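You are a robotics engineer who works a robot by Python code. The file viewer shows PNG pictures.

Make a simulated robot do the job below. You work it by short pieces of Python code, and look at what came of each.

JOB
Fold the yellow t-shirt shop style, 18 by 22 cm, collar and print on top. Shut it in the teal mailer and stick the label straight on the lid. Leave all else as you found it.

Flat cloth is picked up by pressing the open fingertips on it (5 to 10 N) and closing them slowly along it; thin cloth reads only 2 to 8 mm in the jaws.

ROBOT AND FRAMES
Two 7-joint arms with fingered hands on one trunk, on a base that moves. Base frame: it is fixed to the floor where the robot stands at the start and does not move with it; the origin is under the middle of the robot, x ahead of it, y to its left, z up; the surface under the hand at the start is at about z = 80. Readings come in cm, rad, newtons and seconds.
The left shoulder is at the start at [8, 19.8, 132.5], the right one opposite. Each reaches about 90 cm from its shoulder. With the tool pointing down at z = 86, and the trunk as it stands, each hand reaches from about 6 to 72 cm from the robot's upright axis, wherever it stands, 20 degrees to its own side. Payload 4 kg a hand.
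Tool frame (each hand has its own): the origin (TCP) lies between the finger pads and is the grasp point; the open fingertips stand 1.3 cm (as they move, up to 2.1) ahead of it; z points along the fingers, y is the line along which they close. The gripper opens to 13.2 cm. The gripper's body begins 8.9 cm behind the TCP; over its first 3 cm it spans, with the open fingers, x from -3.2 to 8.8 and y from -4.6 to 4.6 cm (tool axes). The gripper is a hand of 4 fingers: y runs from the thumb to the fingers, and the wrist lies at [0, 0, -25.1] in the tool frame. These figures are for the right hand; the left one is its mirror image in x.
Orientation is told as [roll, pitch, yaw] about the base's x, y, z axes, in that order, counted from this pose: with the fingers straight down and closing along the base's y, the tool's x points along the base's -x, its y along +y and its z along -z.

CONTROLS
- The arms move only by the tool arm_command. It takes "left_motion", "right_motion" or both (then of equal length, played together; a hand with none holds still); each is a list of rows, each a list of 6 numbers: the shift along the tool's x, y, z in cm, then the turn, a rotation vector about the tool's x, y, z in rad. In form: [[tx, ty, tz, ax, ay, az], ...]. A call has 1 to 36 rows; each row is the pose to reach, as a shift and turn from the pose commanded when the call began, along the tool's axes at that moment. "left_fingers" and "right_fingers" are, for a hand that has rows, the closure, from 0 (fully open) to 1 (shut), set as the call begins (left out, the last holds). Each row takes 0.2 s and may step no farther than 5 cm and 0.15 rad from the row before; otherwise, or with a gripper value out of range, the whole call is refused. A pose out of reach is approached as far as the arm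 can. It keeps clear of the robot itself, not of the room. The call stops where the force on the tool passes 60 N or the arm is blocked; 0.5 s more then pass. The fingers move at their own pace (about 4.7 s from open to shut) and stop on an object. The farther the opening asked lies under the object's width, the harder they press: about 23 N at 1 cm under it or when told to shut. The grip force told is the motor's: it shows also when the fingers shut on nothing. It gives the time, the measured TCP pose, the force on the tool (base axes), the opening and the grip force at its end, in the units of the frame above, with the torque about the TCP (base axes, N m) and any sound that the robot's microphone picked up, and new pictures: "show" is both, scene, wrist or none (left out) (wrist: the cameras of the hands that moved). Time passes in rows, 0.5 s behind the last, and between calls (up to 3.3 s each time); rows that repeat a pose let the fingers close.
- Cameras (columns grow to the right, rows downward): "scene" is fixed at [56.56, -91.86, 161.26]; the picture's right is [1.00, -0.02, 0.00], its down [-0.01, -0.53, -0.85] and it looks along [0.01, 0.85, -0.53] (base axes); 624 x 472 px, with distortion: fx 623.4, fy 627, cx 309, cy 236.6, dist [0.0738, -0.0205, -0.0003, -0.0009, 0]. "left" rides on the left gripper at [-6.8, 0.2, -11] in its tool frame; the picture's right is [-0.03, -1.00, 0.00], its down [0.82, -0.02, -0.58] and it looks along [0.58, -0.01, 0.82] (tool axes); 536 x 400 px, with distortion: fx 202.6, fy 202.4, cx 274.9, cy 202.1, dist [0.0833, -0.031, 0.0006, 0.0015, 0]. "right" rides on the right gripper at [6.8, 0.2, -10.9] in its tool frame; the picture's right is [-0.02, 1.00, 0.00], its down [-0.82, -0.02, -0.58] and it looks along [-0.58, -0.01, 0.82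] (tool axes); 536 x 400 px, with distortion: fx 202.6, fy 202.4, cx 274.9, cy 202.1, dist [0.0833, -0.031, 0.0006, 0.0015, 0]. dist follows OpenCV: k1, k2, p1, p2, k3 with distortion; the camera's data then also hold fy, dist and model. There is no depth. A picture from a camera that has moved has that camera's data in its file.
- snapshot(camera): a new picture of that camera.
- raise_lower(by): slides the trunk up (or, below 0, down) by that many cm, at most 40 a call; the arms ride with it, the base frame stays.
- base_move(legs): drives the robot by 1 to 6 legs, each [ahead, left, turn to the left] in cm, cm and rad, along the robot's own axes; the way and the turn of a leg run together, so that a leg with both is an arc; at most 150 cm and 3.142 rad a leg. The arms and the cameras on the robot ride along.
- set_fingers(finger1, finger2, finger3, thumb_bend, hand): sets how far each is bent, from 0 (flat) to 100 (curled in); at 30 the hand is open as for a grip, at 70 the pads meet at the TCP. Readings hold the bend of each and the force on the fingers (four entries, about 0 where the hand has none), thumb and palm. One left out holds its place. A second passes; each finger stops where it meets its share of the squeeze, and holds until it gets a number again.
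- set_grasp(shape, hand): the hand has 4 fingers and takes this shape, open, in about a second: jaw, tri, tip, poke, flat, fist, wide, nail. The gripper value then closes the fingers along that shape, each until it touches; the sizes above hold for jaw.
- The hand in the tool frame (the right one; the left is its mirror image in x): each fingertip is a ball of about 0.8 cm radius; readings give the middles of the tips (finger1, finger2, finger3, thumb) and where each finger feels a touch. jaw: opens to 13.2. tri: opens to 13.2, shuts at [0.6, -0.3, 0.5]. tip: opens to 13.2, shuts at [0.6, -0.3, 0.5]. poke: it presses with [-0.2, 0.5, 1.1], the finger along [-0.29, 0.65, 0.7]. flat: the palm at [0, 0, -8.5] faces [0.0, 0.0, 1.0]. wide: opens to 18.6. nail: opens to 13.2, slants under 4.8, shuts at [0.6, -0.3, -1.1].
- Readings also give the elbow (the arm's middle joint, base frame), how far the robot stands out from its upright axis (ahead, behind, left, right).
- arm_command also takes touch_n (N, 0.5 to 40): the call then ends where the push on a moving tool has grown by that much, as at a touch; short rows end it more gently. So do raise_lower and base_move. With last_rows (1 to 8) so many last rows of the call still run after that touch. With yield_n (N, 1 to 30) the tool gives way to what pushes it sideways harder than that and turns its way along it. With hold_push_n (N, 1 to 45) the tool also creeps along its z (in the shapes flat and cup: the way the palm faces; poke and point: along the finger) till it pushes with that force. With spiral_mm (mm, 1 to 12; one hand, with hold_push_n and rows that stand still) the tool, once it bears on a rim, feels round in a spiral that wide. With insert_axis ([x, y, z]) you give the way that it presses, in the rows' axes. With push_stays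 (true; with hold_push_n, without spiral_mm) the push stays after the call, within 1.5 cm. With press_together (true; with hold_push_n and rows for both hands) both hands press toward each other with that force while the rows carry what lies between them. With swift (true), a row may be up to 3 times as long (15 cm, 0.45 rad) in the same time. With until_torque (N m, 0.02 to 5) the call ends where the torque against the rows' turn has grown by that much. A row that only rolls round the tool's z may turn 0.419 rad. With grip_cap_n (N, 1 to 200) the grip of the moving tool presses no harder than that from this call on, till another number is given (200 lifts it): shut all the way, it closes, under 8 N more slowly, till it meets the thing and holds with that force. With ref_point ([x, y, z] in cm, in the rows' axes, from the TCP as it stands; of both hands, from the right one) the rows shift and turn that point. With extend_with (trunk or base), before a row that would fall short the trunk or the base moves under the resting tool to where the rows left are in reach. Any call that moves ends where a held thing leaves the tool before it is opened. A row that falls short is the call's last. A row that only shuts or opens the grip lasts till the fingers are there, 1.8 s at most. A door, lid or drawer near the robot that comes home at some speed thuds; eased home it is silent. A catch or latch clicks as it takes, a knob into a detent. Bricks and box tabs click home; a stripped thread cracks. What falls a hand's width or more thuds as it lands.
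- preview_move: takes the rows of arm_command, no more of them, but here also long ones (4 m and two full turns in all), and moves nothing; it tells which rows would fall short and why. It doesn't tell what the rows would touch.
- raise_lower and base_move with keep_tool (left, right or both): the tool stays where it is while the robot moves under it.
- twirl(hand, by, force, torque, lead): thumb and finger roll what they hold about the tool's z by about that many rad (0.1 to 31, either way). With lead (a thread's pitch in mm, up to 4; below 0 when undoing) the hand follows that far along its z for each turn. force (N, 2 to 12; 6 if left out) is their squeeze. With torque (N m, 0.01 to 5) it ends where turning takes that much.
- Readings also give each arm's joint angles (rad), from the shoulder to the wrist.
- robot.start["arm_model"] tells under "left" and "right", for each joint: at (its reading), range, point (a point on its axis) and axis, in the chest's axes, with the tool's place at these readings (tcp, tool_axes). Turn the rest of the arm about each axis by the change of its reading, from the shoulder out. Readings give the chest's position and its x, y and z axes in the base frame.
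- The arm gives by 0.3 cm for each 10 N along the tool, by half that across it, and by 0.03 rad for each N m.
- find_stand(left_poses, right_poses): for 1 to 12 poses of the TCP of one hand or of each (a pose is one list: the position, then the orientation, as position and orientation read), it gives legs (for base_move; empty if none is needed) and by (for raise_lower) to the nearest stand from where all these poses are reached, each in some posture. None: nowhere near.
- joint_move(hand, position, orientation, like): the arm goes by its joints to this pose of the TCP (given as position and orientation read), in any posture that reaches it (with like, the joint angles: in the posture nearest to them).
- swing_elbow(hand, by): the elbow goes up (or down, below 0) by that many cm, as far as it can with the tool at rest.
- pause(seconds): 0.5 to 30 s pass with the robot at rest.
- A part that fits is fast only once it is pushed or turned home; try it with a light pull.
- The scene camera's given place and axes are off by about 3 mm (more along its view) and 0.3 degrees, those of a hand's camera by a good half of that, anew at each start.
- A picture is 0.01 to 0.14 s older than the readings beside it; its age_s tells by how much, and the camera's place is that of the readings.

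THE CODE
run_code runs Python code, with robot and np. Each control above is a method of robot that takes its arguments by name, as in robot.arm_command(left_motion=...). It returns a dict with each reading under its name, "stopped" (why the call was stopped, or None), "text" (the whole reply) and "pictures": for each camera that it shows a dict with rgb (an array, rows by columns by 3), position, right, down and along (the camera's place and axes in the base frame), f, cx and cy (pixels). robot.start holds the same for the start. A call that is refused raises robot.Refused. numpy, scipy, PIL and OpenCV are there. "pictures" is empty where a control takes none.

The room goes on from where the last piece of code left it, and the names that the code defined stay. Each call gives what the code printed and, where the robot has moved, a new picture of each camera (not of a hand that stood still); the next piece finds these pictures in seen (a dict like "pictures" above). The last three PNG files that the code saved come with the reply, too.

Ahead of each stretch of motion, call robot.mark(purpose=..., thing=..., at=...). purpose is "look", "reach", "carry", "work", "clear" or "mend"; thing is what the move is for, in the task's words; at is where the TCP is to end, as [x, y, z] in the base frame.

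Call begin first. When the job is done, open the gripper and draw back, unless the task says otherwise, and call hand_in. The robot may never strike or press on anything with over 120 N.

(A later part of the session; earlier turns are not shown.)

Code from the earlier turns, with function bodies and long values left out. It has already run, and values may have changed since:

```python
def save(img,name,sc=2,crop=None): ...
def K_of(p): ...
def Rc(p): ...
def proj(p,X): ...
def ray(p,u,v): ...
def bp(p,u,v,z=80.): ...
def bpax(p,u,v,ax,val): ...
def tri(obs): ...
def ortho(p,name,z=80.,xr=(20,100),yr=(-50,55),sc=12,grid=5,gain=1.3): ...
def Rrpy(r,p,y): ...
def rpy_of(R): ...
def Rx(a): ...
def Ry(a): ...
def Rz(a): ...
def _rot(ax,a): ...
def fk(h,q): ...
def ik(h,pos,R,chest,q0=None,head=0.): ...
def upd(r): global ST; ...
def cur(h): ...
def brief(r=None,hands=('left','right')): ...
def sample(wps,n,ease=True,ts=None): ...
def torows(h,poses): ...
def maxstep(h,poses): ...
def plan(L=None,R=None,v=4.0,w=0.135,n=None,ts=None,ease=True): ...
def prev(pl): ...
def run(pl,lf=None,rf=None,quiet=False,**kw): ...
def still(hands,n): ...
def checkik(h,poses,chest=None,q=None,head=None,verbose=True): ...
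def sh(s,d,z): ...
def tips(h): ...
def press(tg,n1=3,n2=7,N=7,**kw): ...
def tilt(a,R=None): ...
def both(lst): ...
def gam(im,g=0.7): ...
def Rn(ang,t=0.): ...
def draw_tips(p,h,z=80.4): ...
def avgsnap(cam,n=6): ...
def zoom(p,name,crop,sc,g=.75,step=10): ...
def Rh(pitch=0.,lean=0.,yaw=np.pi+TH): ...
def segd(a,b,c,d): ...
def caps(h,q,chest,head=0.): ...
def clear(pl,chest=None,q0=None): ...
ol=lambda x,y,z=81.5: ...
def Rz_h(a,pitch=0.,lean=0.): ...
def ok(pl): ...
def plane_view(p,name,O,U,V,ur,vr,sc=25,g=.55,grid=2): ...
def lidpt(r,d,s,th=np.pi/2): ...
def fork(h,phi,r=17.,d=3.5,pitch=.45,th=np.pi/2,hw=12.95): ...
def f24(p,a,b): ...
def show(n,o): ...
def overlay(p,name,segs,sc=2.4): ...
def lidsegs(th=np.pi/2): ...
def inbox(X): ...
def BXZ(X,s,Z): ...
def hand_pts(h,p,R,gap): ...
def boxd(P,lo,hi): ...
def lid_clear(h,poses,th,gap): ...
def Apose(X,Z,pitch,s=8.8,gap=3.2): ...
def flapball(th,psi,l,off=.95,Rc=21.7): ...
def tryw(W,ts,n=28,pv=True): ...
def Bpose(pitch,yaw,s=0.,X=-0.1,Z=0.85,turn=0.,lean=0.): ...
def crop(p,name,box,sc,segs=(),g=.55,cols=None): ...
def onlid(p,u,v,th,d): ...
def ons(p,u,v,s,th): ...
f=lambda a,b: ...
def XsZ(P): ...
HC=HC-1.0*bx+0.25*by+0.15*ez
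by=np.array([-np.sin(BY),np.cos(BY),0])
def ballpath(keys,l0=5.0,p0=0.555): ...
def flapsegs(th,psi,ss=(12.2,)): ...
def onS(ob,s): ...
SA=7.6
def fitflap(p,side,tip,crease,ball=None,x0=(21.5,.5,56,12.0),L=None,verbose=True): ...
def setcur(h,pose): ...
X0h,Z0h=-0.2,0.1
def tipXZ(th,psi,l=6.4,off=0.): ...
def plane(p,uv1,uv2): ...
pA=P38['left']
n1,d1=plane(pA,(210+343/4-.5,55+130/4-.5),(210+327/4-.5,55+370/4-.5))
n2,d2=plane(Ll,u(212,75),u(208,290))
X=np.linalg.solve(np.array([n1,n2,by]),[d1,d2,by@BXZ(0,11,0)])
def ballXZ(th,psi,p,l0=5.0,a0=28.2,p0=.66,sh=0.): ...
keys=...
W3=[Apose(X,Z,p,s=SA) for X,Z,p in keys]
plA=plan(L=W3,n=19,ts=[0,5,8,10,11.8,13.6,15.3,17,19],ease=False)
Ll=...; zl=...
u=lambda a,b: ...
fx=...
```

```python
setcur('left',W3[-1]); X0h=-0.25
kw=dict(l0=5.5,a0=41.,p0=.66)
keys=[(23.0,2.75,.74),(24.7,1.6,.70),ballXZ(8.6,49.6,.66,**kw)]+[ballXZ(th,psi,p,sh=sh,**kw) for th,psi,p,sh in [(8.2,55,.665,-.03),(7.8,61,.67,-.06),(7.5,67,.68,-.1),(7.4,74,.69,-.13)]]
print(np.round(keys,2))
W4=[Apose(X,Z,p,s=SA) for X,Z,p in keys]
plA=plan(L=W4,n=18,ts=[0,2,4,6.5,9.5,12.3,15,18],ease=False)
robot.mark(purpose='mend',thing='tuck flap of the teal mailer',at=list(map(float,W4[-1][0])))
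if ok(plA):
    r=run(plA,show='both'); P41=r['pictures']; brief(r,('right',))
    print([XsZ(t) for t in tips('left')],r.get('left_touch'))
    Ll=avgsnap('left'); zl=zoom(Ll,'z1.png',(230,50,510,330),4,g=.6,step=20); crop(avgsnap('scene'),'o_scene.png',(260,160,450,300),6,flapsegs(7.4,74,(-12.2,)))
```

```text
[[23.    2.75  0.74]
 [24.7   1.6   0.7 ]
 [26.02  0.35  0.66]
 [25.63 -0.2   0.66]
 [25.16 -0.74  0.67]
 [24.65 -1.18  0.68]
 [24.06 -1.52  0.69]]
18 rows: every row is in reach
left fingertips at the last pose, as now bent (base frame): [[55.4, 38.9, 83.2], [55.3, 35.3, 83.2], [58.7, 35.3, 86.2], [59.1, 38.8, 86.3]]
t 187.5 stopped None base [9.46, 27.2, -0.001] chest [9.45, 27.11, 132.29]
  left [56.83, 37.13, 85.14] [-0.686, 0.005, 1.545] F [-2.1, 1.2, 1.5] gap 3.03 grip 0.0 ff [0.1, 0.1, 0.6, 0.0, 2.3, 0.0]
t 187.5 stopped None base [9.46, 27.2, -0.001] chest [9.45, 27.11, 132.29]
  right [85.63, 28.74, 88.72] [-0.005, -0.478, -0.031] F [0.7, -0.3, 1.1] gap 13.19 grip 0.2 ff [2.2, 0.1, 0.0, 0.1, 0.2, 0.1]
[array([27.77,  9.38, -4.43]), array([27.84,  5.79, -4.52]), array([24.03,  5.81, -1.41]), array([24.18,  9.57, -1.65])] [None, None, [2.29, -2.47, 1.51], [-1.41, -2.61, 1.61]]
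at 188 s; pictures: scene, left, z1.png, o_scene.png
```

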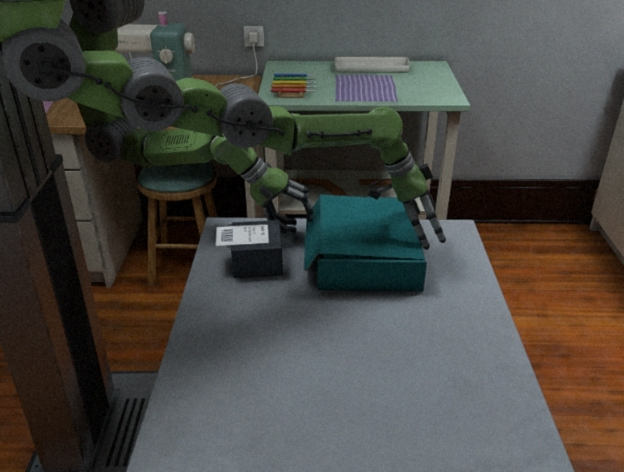

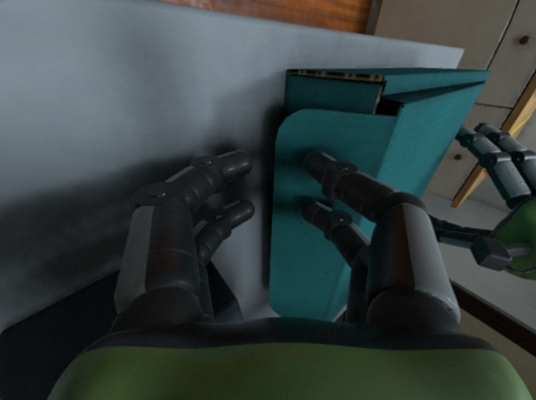

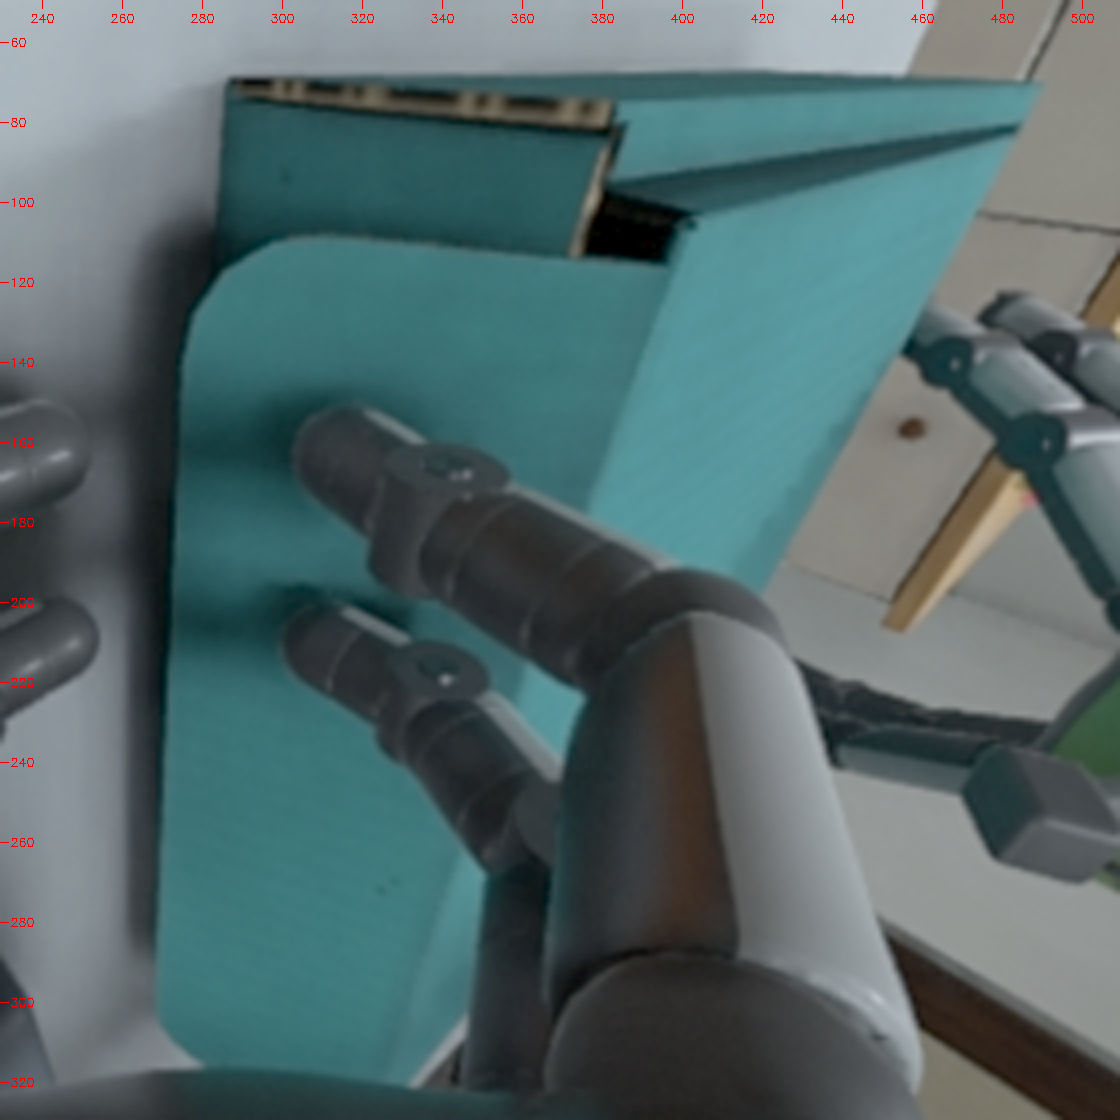

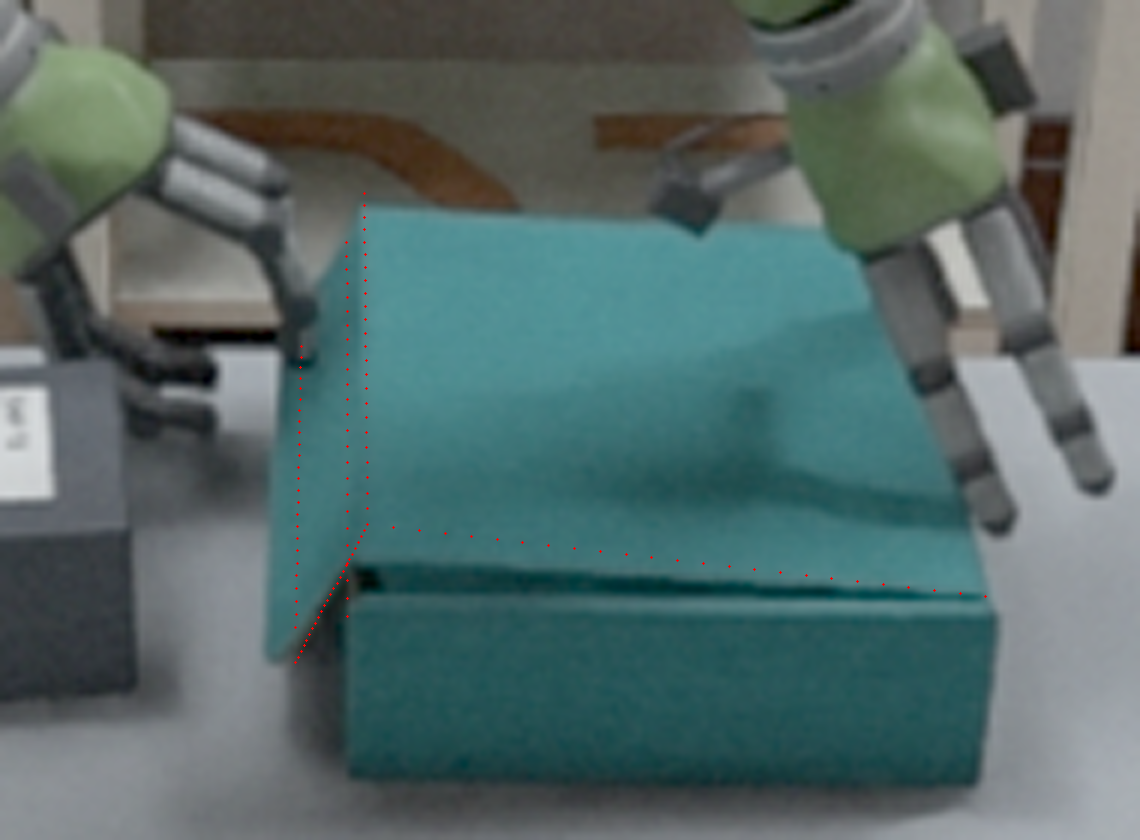

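```python
u=lambda a,b:zl(a,b)[1:]
fx=fitflap(Ll,[u(330,236),u(500,250),u(660,265)],[u(180,400),u(170,650),u(157,950)],[u(667,272),u(592,490),u(518,690)],ball=(24.12,-1.55),x0=(21.5,1.3,59,12.2))
setcur('left',W4[-1]); X0h=-0.3
keys=[(24.85,-2.5,.69),(25.2,-3.85,.70),(25.22,-4.87,.70)]
for th,psi,p in [(6,65.5,.71),(11,75.5,.72),(16,86,.74),(20,95,.76),(22.5,102.5,.785),(23,109,.81)]:
    X,Z=tipXZ(th,psi); keys.append((X+.3,Z-.22,p))
print(np.round(keys,2))
W5=[Apose(X,Z,p,s=SA,gap=0) for X,Z,p in keys]
plA=plan(L=W5,n=26,ts=[0,6,9,11.3,14.3,17.2,20,22.3,24.2,26],ease=False)
robot.mark(purpose='work',thing='tuck flap of the teal mailer',at=list(map(float,W5[-1][0])))
if abs(fx[2]-59)<3 and abs(fx[1]-1.25)<.5 and ok(plA):
    r=run(plA,lf=1.0,touch_n=14,show='both'); P42=r['pictures']; brief(r,('right',))
    print([XsZ(t) for t in tips('left')])
    Ll=avgsnap('left'); zl=zoom(Ll,'z1.png',(190,50,490,330),4,g=.6,step=20); crop(avgsnap('scene'),'o_scene.png',(260,150,450,300),6,flapsegs(23,109,(-12.2,)))
```

```text
crease [21.62  1.04] a 58.4 s 12.14 L 6.43 tip [24.99 -4.43] res [ 0.01  0.01 -0.02  0.03 -0.01 -0.07 -0.04  0.04  0.03 -0.01  0.04  0.01]
[[24.85 -2.5   0.69]
 [25.2  -3.85  0.7 ]
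 [25.22 -4.87  0.7 ]
 [24.98 -3.35  0.71]
 [24.2  -1.73  0.72]
 [23.19 -0.11  0.74]
 [22.19  1.17  0.76]
 [21.3   1.94  0.78]
 [20.56  2.03  0.81]]
26 rows: every row is in reach
left fingertips at the last pose, as now bent (base frame): [[60.4, 38.8, 87.5], [60.4, 35.2, 87.5], [63.7, 35.1, 91.1], [63.7, 38.8, 90.9]]
t 194.0 stopped None base [9.46, 27.2, -0.001] chest [9.45, 27.14, 132.29]
  left [61.42, 37.03, 89.61] [-0.806, 0.0, 1.548] F [-8.1, 0.8, -0.6] gap 0.0 grip 4.8 ff [12.5, 0.1, 0.1, 0.0, 0.0, 0.0]
t 194.0 stopped None base [9.46, 27.2, -0.001] chest [9.45, 27.14, 132.29]
  right [85.74, 28.7, 88.81] [-0.005, -0.484, -0.04] F [6.0, -2.1, 0.4] gap 13.19 grip 0.1 ff [5.5, 0.0, 0.1, 0.0, 0.4, 0.0]
[array([21.81,  9.47,  0.89]), array([21.59,  5.8 ,  1.3 ]), array([20.85,  5.82,  2.08]), array([21.17,  9.45,  1.74])]
at 194 s; pictures: scene, left, z1.png, o_scene.png
```

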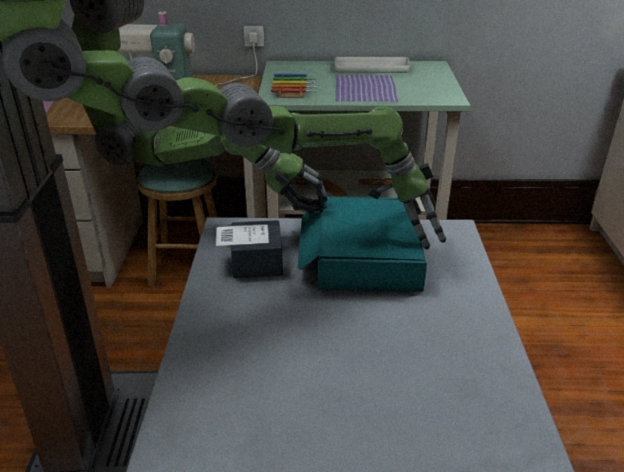

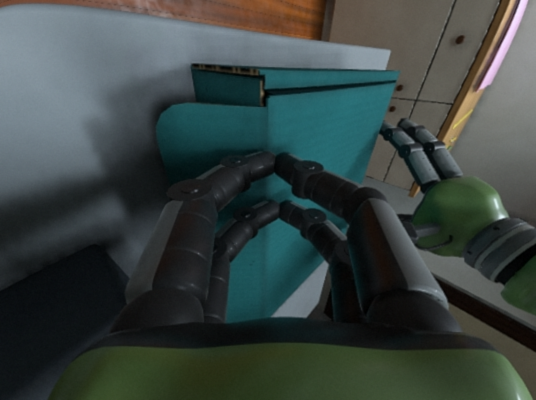

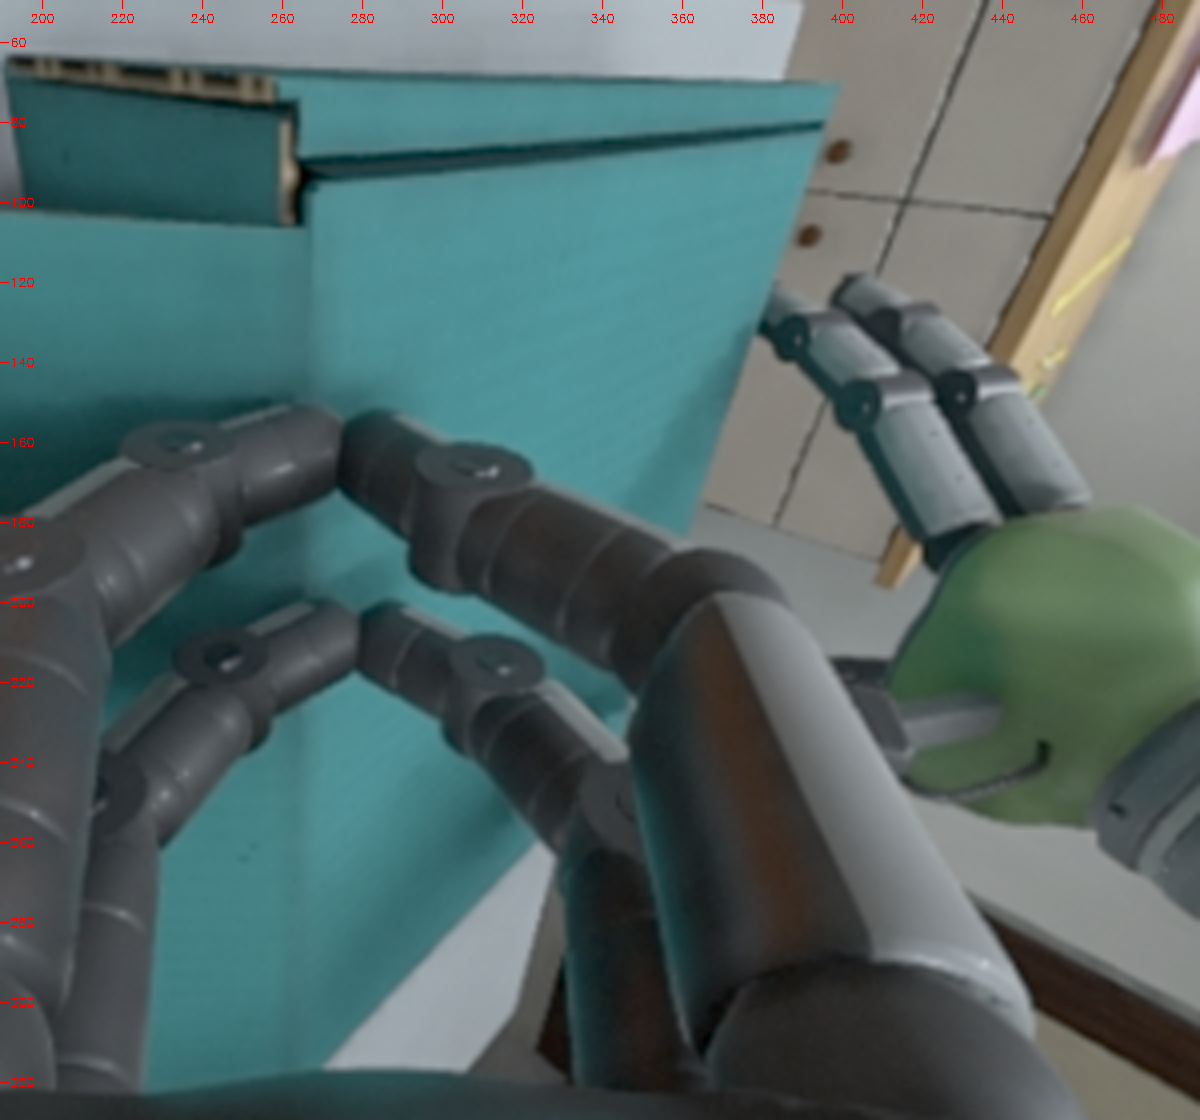

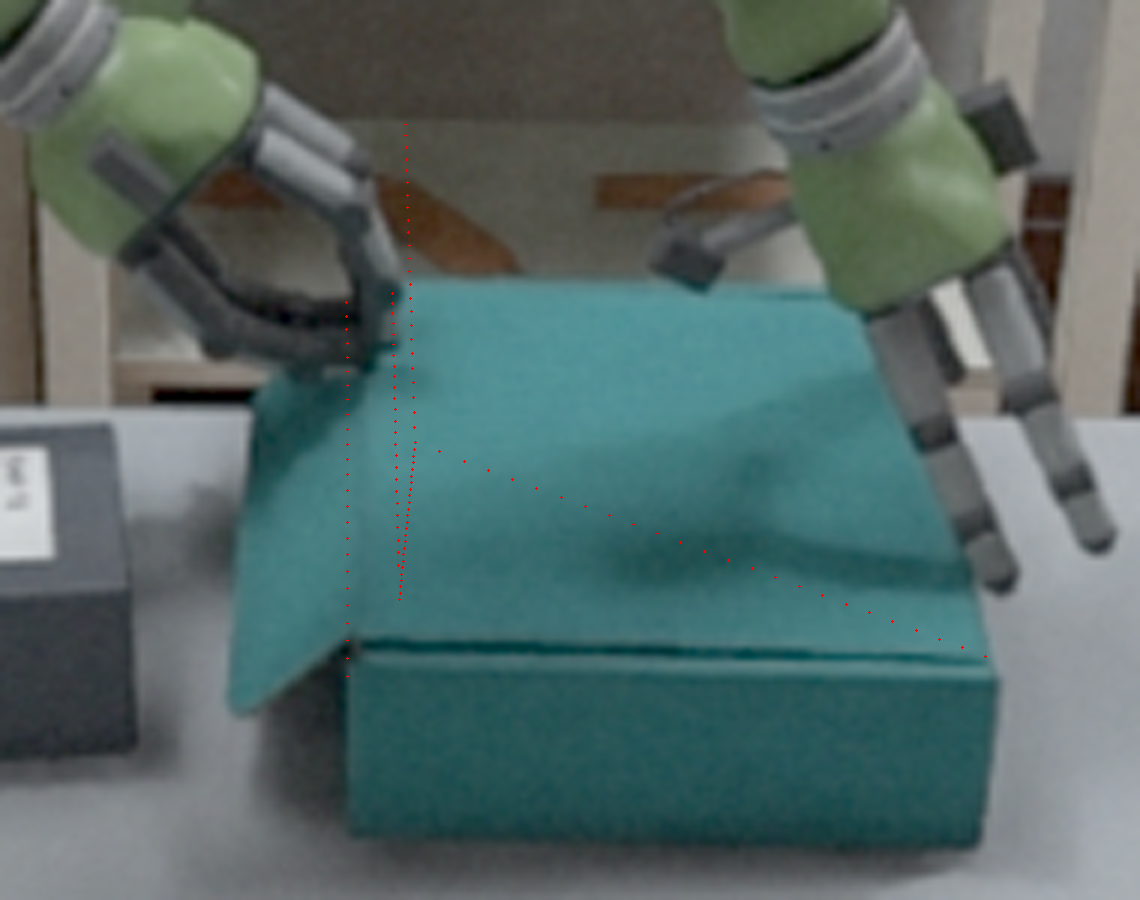

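```python
setcur('left',W5[-1]); GP=1.5
keys=[(21.6,3.5,.81),(24.0,3.6,.82),(26.6,2.9,.83),(27.9,2.2,.84)]
W6=[Apose(X,Z,p,s=SA,gap=GP) for X,Z,p in keys]
plA=plan(L=W6,n=9,ts=[0,2.5,5,7.3,9],ease=False)
robot.mark(purpose='mend',thing='tuck flap of the teal mailer',at=list(map(float,W6[-1][0])))
if ok(plA):
    r=run(plA,lf=1-GP/13.2,show='both'); P43=r['pictures']; brief(r,('right',))
    print([XsZ(t) for t in tips('left')],r['left_joint angles'])
    Ll=avgsnap('left'); zl=zoom(Ll,'z1.png',(190,50,490,330),4,g=.6,step=20); crop(avgsnap('scene'),'o_scene.png',(260,150,450,300),6)
```

```text
9 rows: every row is in reach
left fingertips at the last pose, as now bent (base frame): [[53.8, 39.0, 88.2], [53.9, 35.4, 88.5], [54.6, 35.4, 89.4], [54.4, 39.0, 89.1]]
t 196.3 stopped None base [9.46, 27.2, -0.001] chest [9.44, 27.15, 132.29]
  left [53.82, 37.21, 89.21] [-0.84, 0.002, 1.546] F [-0.1, -1.3, -1.8] gap 1.39 grip 0.0 ff [0.1, 0.0, 0.1, 0.0, 0.0, 0.0]
t 196.3 stopped None base [9.46, 27.2, -0.001] chest [9.44, 27.15, 132.29]
  right [85.59, 28.78, 88.68] [-0.007, -0.478, -0.028] F [0.1, -1.2, -0.4] gap 13.12 grip 0.1 ff [0.3, 0.0, 0.0, 0.0, 0.0, 0.0]
[array([30.07,  9.42, -0.1 ]), array([30.03,  5.82, -0.06]), array([27.88,  5.81,  2.21]), array([27.86,  9.4 ,  2.14])] [-0.476, -0.705, 0.513, 2.002, 2.416, 1.239, 0.168]
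at 196 s; pictures: scene, left, z1.png, o_scene.png
```

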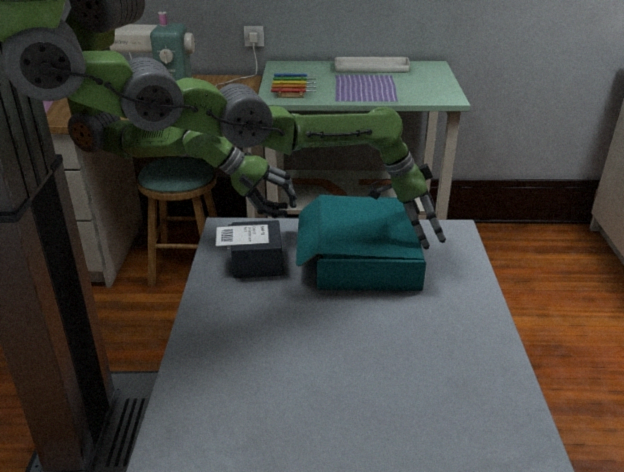

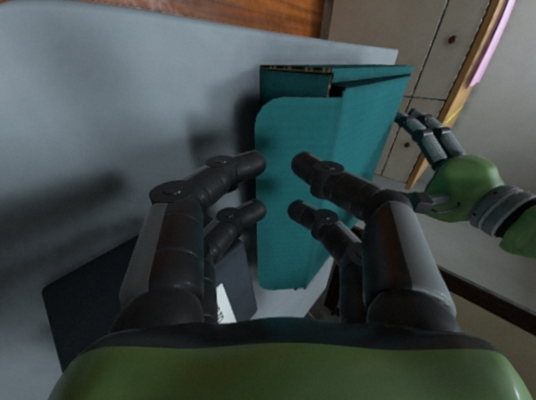

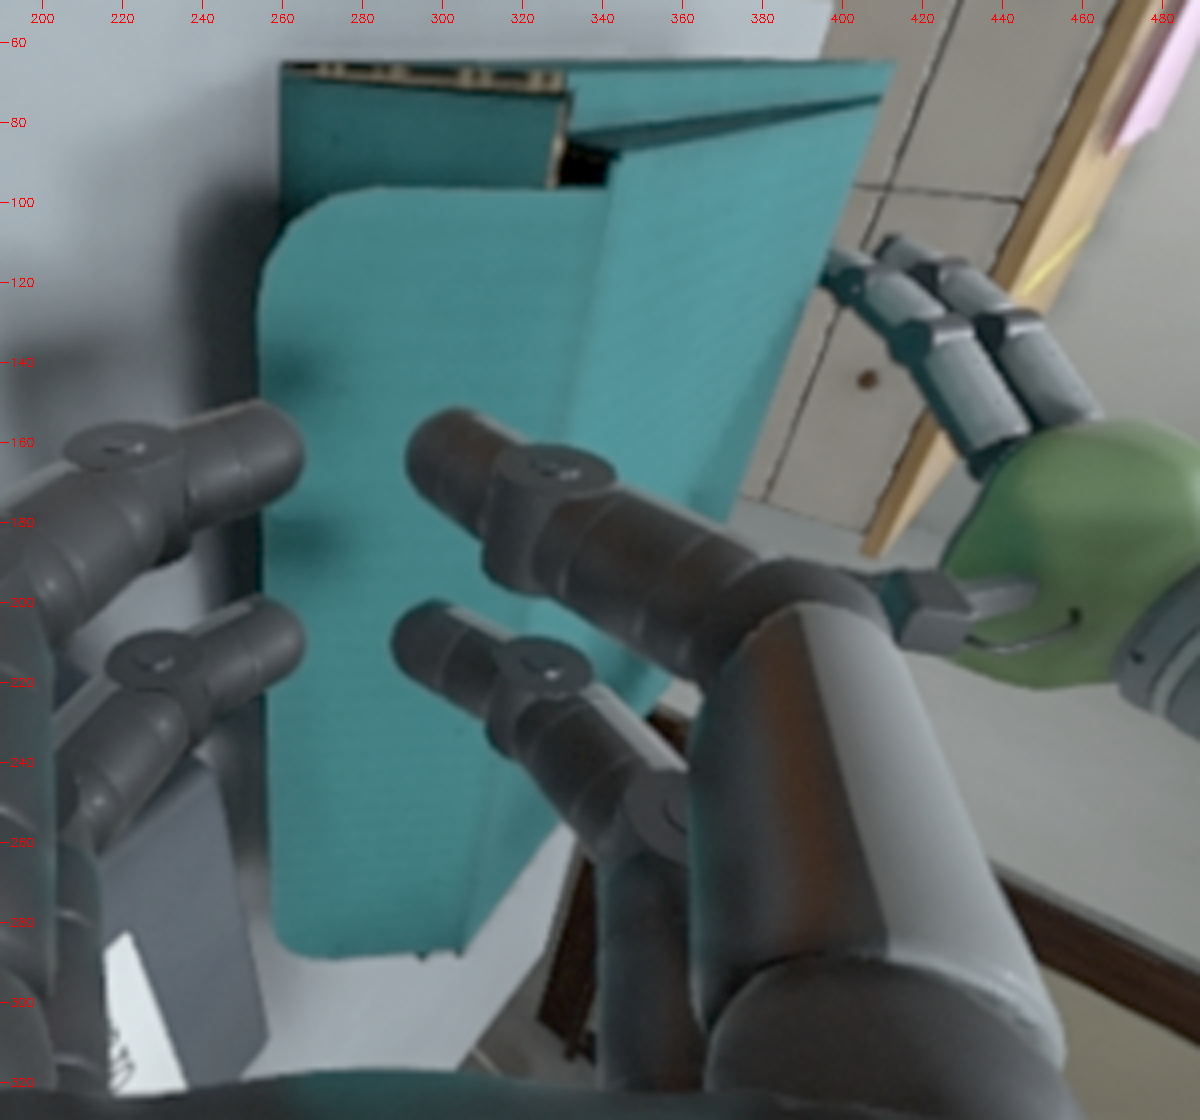

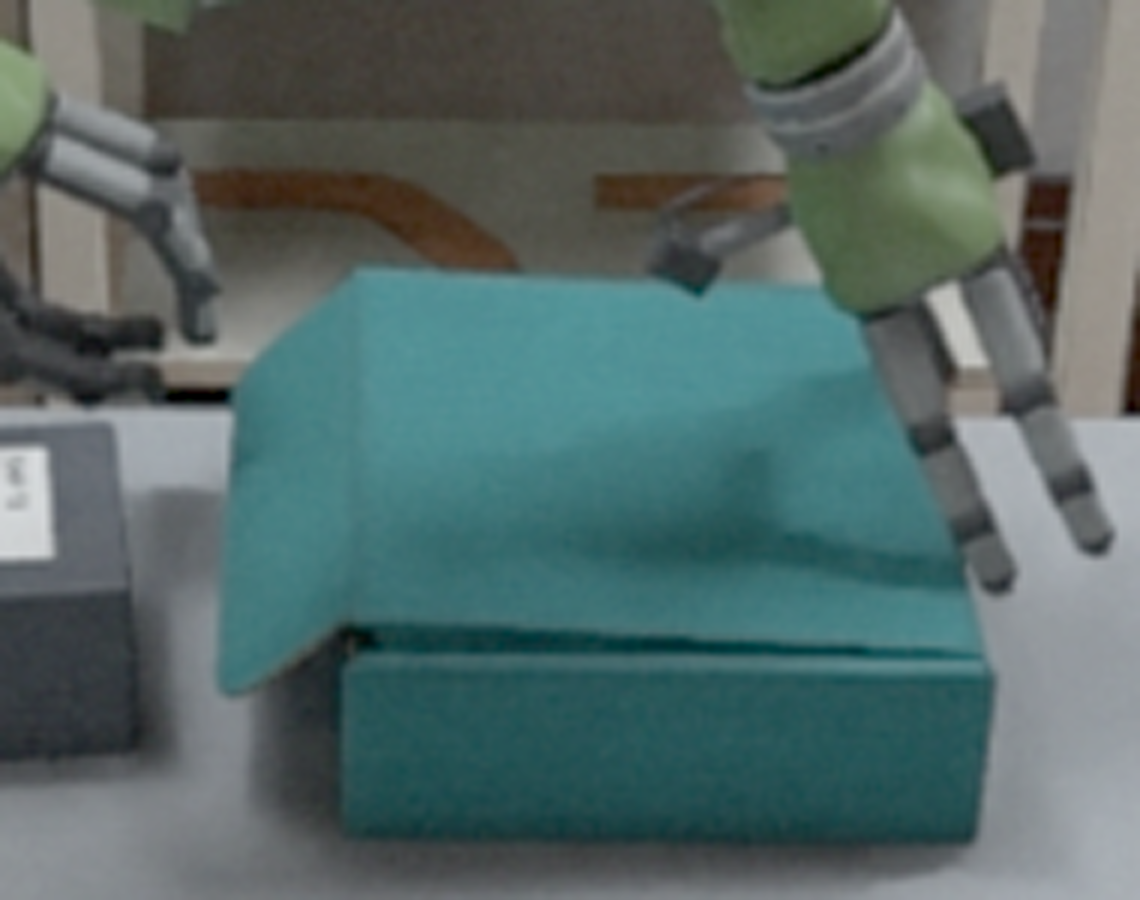

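```python
u=lambda a,b:zl(a,b)[1:]
fx=fitflap(Ll,[u(390,187),u(500,187),u(603,187)],[u(257,330),u(262,560),u(266,750),u(271,900)],[u(606,200),u(565,420),u(497,770),u(463,945)],x0=(21.8,1.2,41,12.15))
print('far root',[XsZ(bp(*zl(462,952),HC[2]+z)) for z in (.8,1.1,1.4)])
print('near root',[XsZ(bp(*zl(607,187),HC[2]+z)) for z in (.8,1.1,1.4)])
for z in (87.5,87.65,87.8): print(z,'wall outer',[XsZ(bp(*zl(a,b),z)) for a,b in ((556,110),(547,183))],'inner',XsZ(bp(*zl(559,180),z)))
print('bottom',[XsZ(bp(*zl(a,b),80)) for a,b in ((280,63),(280,220))])
g=avgsnap('right'); gg=g['rgb'][:,:,0].astype(float)
for uu in (200,270,340):
    col=gg[140:170,uu]; lo,hi=col[:4].mean(),col.max(); k=np.argmax(col>(lo+hi)/2); v=140+k-1+((lo+hi)/2-col[k-1])/(col[k]-col[k-1]); print(XsZ(bp(g,uu,v,87.7)))
print([XsZ(t) for t in tips('right')])
```

```text
crease [22.28  1.31] a 41.6 s 12.24 L 6.35 tip [27.03 -2.9 ] res [-0.    0.    0.    0.04 -0.   -0.03 -0.02 -0.04  0.02  0.03  0.01  0.    0.02]
far root [array([ 21.12, -13.08,   0.8 ]), array([ 21.76, -12.02,   1.1 ]), array([ 22.39, -10.96,   1.4 ])]
near root [array([21.42, 12.1 ,  0.8 ]), array([22.04, 12.19,  1.1 ]), array([22.66, 12.28,  1.4 ])]
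87.5 wall outer [array([21.89, 13.25, -0.25]), array([21.78, 12.09, -0.25])] inner [21.34 12.1  -0.25]
87.65 wall outer [array([22.16, 13.27, -0.1 ]), array([22.05, 12.13, -0.1 ])] inner [21.61 12.14 -0.1 ]
87.8 wall outer [array([22.43, 13.29,  0.05]), array([22.32, 12.17,  0.05])] inner [21.89 12.18  0.05]
bottom [array([21.48, 13.63, -7.75]), array([21.56, 10.44, -7.75])]
[-0.1  -3.96 -0.05]
[-0.17 -0.17 -0.05]
[-0.22  3.6  -0.05]
[array([-1.35,  7.41, -0.35]), array([-4.59,  7.45,  1.21]), array([-4.51, -7.33,  1.24]), array([-1.28, -7.34, -0.3 ])]
at 196 s; pictures: none, as the robot has not moved
```

```python
Ll_hi=Ll; GP=1.0
W7=[Apose(28.2,-1.0,.82,s=SA,gap=GP),Apose(28.1,-3.6,.805,s=SA,gap=GP),Apose(27.85,-4.3,.80,s=SA,gap=GP)]
plA=plan(L=W7,n=7,ts=[0,2.8,5.3,7],ease=False)
robot.mark(purpose='reach',thing='edge of the tuck flap',at=list(map(float,W7[-1][0])))
if ok(plA):
    r=run(plA,lf=1-GP/13.2,show='wrist'); P44=r['pictures']
    print([XsZ(t) for t in tips('left')],r['left_joint angles'])
    Ll=avgsnap('left',10); zl=zoom(Ll,'z1.png',(270,50,530,330),4,g=.6,step=20)
    S=avgsnap('scene',25); crop(S,'z2.png',(290,235,340,285),18)
```

```text
7 rows: every row is in reach
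left fingertips at the last pose, as now bent (base frame): [[53.3, 39.0, 81.3], [53.2, 35.4, 81.3], [55.5, 35.3, 83.5], [55.6, 38.9, 83.5]]
t 198.0 stopped None base [9.46, 27.2, -0.001] chest [9.47, 27.13, 132.29]
  left [54.06, 37.14, 82.81] [-0.806, 0.004, 1.546] F [-0.7, -0.1, -2.2] gap 0.99 grip 0.1 ff [0.0, 0.1, 0.1, 0.1, 0.0, 0.0]
[array([29.61,  9.3 , -6.22]), array([29.56,  5.76, -6.24]), array([27.9 ,  5.83, -4.36]), array([27.82,  9.28, -4.36])] [-0.461, -0.632, 0.415, 1.862, 2.457, 1.082, 0.267]
at 198 s; pictures: scene, left, z1.png, z2.png
```

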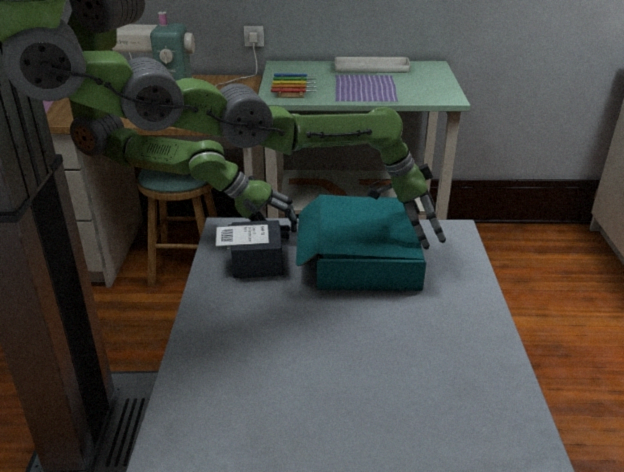

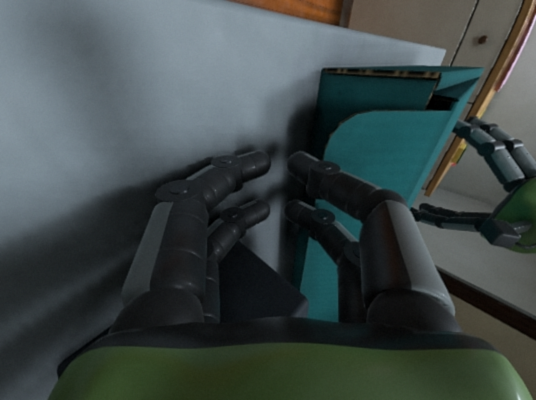

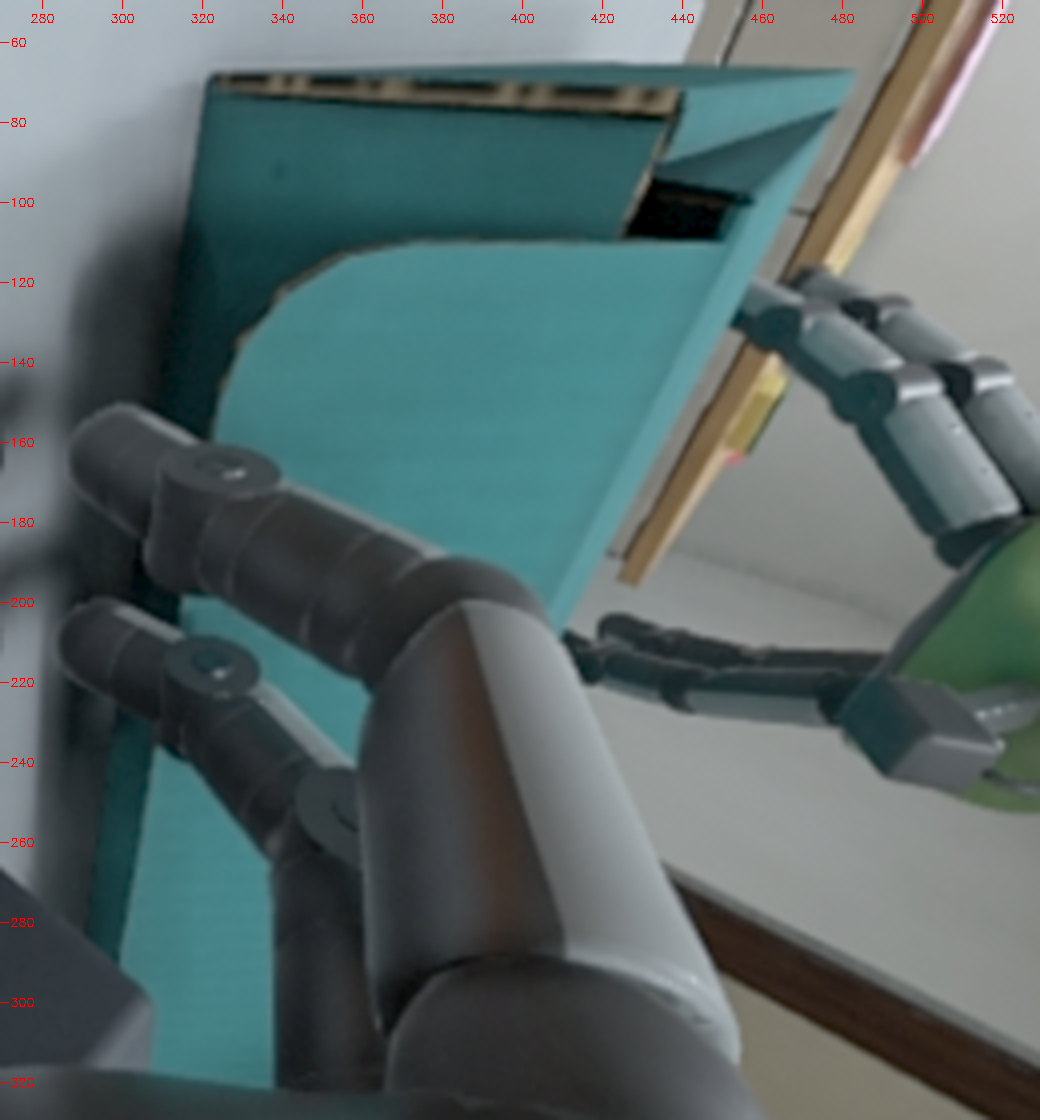

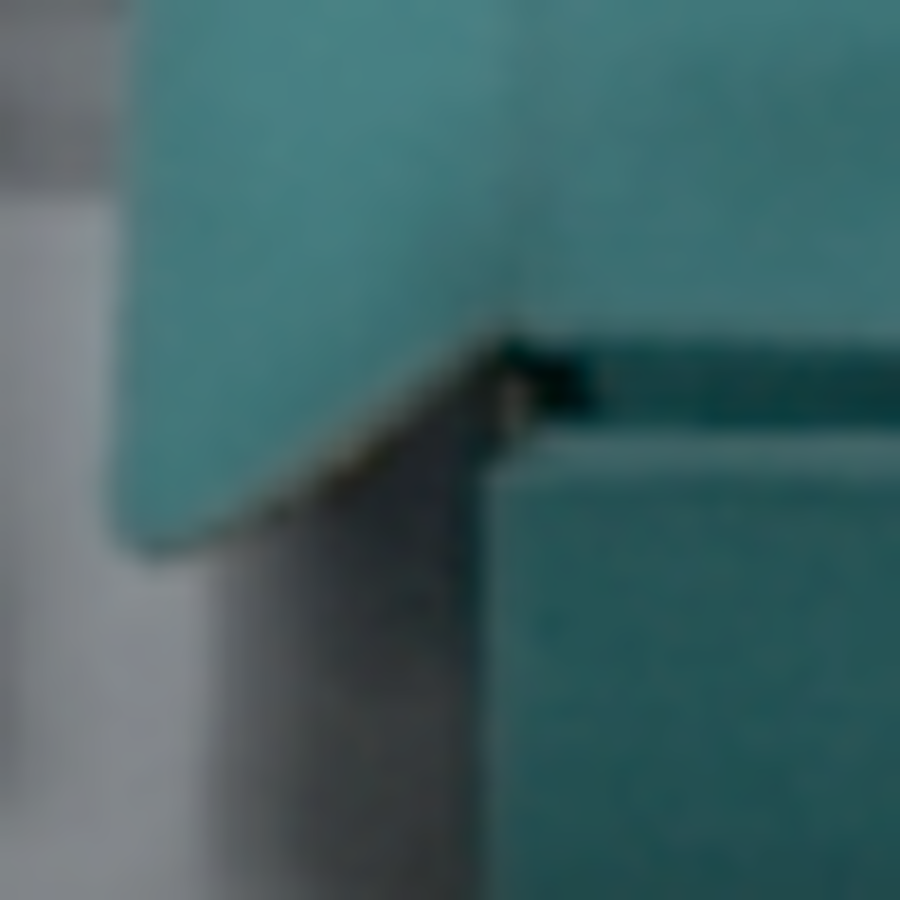

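```python
hi=lambda a,b:(Ll_hi,190+a/4-.5,50+b/4-.5); lo=lambda a,b:(Ll,270+a/4-.5,50+b/4-.5)
for nm,A,B in [('root',hi(606,188),lo(722,240)),('lid corner',hi(620,156),lo(751,203)),('bottom corner',hi(280,63),lo(209,75)),('side top corner',hi(565,72),lo(682,89)),('rear corner',hi(896,62),lo(856,71))]:
    X,e=tri([A,B]); print(nm,XsZ(X),np.round(e,2))
def line2(A,B,s):
    def pl(o1,o2):
        n=np.cross(ray(*o1),ray(*o2)); n/=np.linalg.norm(n); return n,n@o1[0]['position']
    (n1,d1),(n2,d2)=pl(*A),pl(*B); return XsZ(np.linalg.solve(np.array([n1,n2,by]),[d1,d2,by@BXZ(0,s,0)]))
print('wall top outer',line2((hi(556,105),hi(547,185)),(lo(662,125),lo(620,236)),12.5))
print('crease',[line2((hi(606,200),hi(463,945)),(lo(720,245),lo(552,605)),s) for s in (12,6)])
print('tip',[line2((hi(257,330),hi(271,900)),(lo(215,430),lo(120,950)),s) for s in (9,6,0)])
print('wall bottom',line2((hi(280,63),hi(280,220)),(lo(207,80),lo(163,400)),12))
print(XsZ(Ll_hi['position']),XsZ(Ll['position']))
```

```text
root [21.35 12.08  0.75] [0.01 0.01]
lid corner [21.26 12.57  0.85] [0.02 0.02]
bottom corner [21.5  13.65 -7.73] [0.02 0.02]
side top corner [21.5  13.78 -0.42] [0.01 0.01]
rear corner [-0.99 13.55 -0.47] [0.01 0.01]
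wall top outer [21.54 12.5  -0.41]
crease [array([21.23, 12.  ,  0.74]), array([21.69,  6.  ,  0.99])]
tip [array([26.39,  9.  , -3.52]), array([26.4 ,  6.  , -3.55]), array([26.41, -0.  , -3.59])]
wall bottom [21.58 12.   -7.69]
[37.55 14.45  8.57] [37.07 14.4   2.42]
at 198 s; pictures: none, as the robot has not moved
```

```python
X0h,Z0h,RC,LF=-0.75,-0.25,22.08,6.6
keys=[(27.5,-4.75,.80),(26.95,-4.75,.80)]
for th,psi,p,sh in [(5.5,53,.81,-.1),(9.5,64,.82,-.15),(14,75,.82,-.2),(19,86,.82,-.25),(22.5,96,.82,-.3),(23.6,105,.82,-.38)]:
    X,Z=tipXZ(th,psi,LF); keys.append((X+.6+sh,Z-1.2,p))
print(np.round(keys,2))
W8=[Apose(X,Z,p,s=SA,gap=GP) for X,Z,p in keys]
plA=plan(L=W8,n=21,ts=[0,2,4,6.5,9.5,12.5,15.7,18.5,21],ease=False)
robot.mark(purpose='work',thing='tuck flap of the teal mailer',at=list(map(float,W8[-1][0])))
if ok(plA):
    r=run(plA,touch_n=12,show='both'); P45=r['pictures']; brief(r,('right',))
    print([XsZ(t) for t in tips('left')],r.get('left_touch'),[XsZ(t) for t in tips('right')])
    Ll=avgsnap('left'); zl=zoom(Ll,'z1.png',(190,50,490,330),4,g=.6,step=20); crop(avgsnap('scene'),'o_scene.png',(260,150,450,300),6)
```

```text
[[27.5  -4.75  0.8 ]
 [26.95 -4.75  0.8 ]
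 [26.19 -4.2   0.81]
 [25.31 -3.18  0.82]
 [24.27 -1.88  0.82]
 [23.06 -0.34  0.82]
 [21.82  0.67  0.82]
 [20.69  0.86  0.82]]
21 rows: every row is in reach
left fingertips at the last pose, as now bent (base frame): [[60.7, 38.8, 86.7], [60.6, 35.2, 86.7], [62.4, 35.1, 88.6], [62.5, 38.8, 88.6]]
t 203.0 stopped None base [9.46, 27.2, -0.001] chest [9.48, 27.11, 132.29]
  left [61.06, 37.02, 88.05] [-0.815, -0.004, 1.534] F [-4.9, -2.1, 1.2] gap 0.95 grip 0.0 ff [0.1, 0.0, 3.7, 0.0, 0.0, 0.0]
t 203.0 stopped None base [9.46, 27.2, -0.001] chest [9.48, 27.11, 132.29]
  right [85.67, 28.73, 88.71] [-0.007, -0.48, -0.033] F [3.7, -0.7, -0.6] gap 13.16 grip 0.1 ff [2.8, 0.1, 0.0, 0.0, 0.6, 0.0]
[array([22.58,  9.39, -0.97]), array([22.57,  5.85, -1.02]), array([20.73,  5.77,  0.9 ]), array([20.8 ,  9.33,  0.91])] [None, None, [1.77, -3.52, -0.3], None] [array([-1.47,  7.37, -0.32]), array([-4.7 ,  7.39,  1.24]), array([-4.56, -7.39,  1.27]), array([-1.32, -7.38, -0.27])]
at 203 s; pictures: scene, left, z1.png, o_scene.png
```

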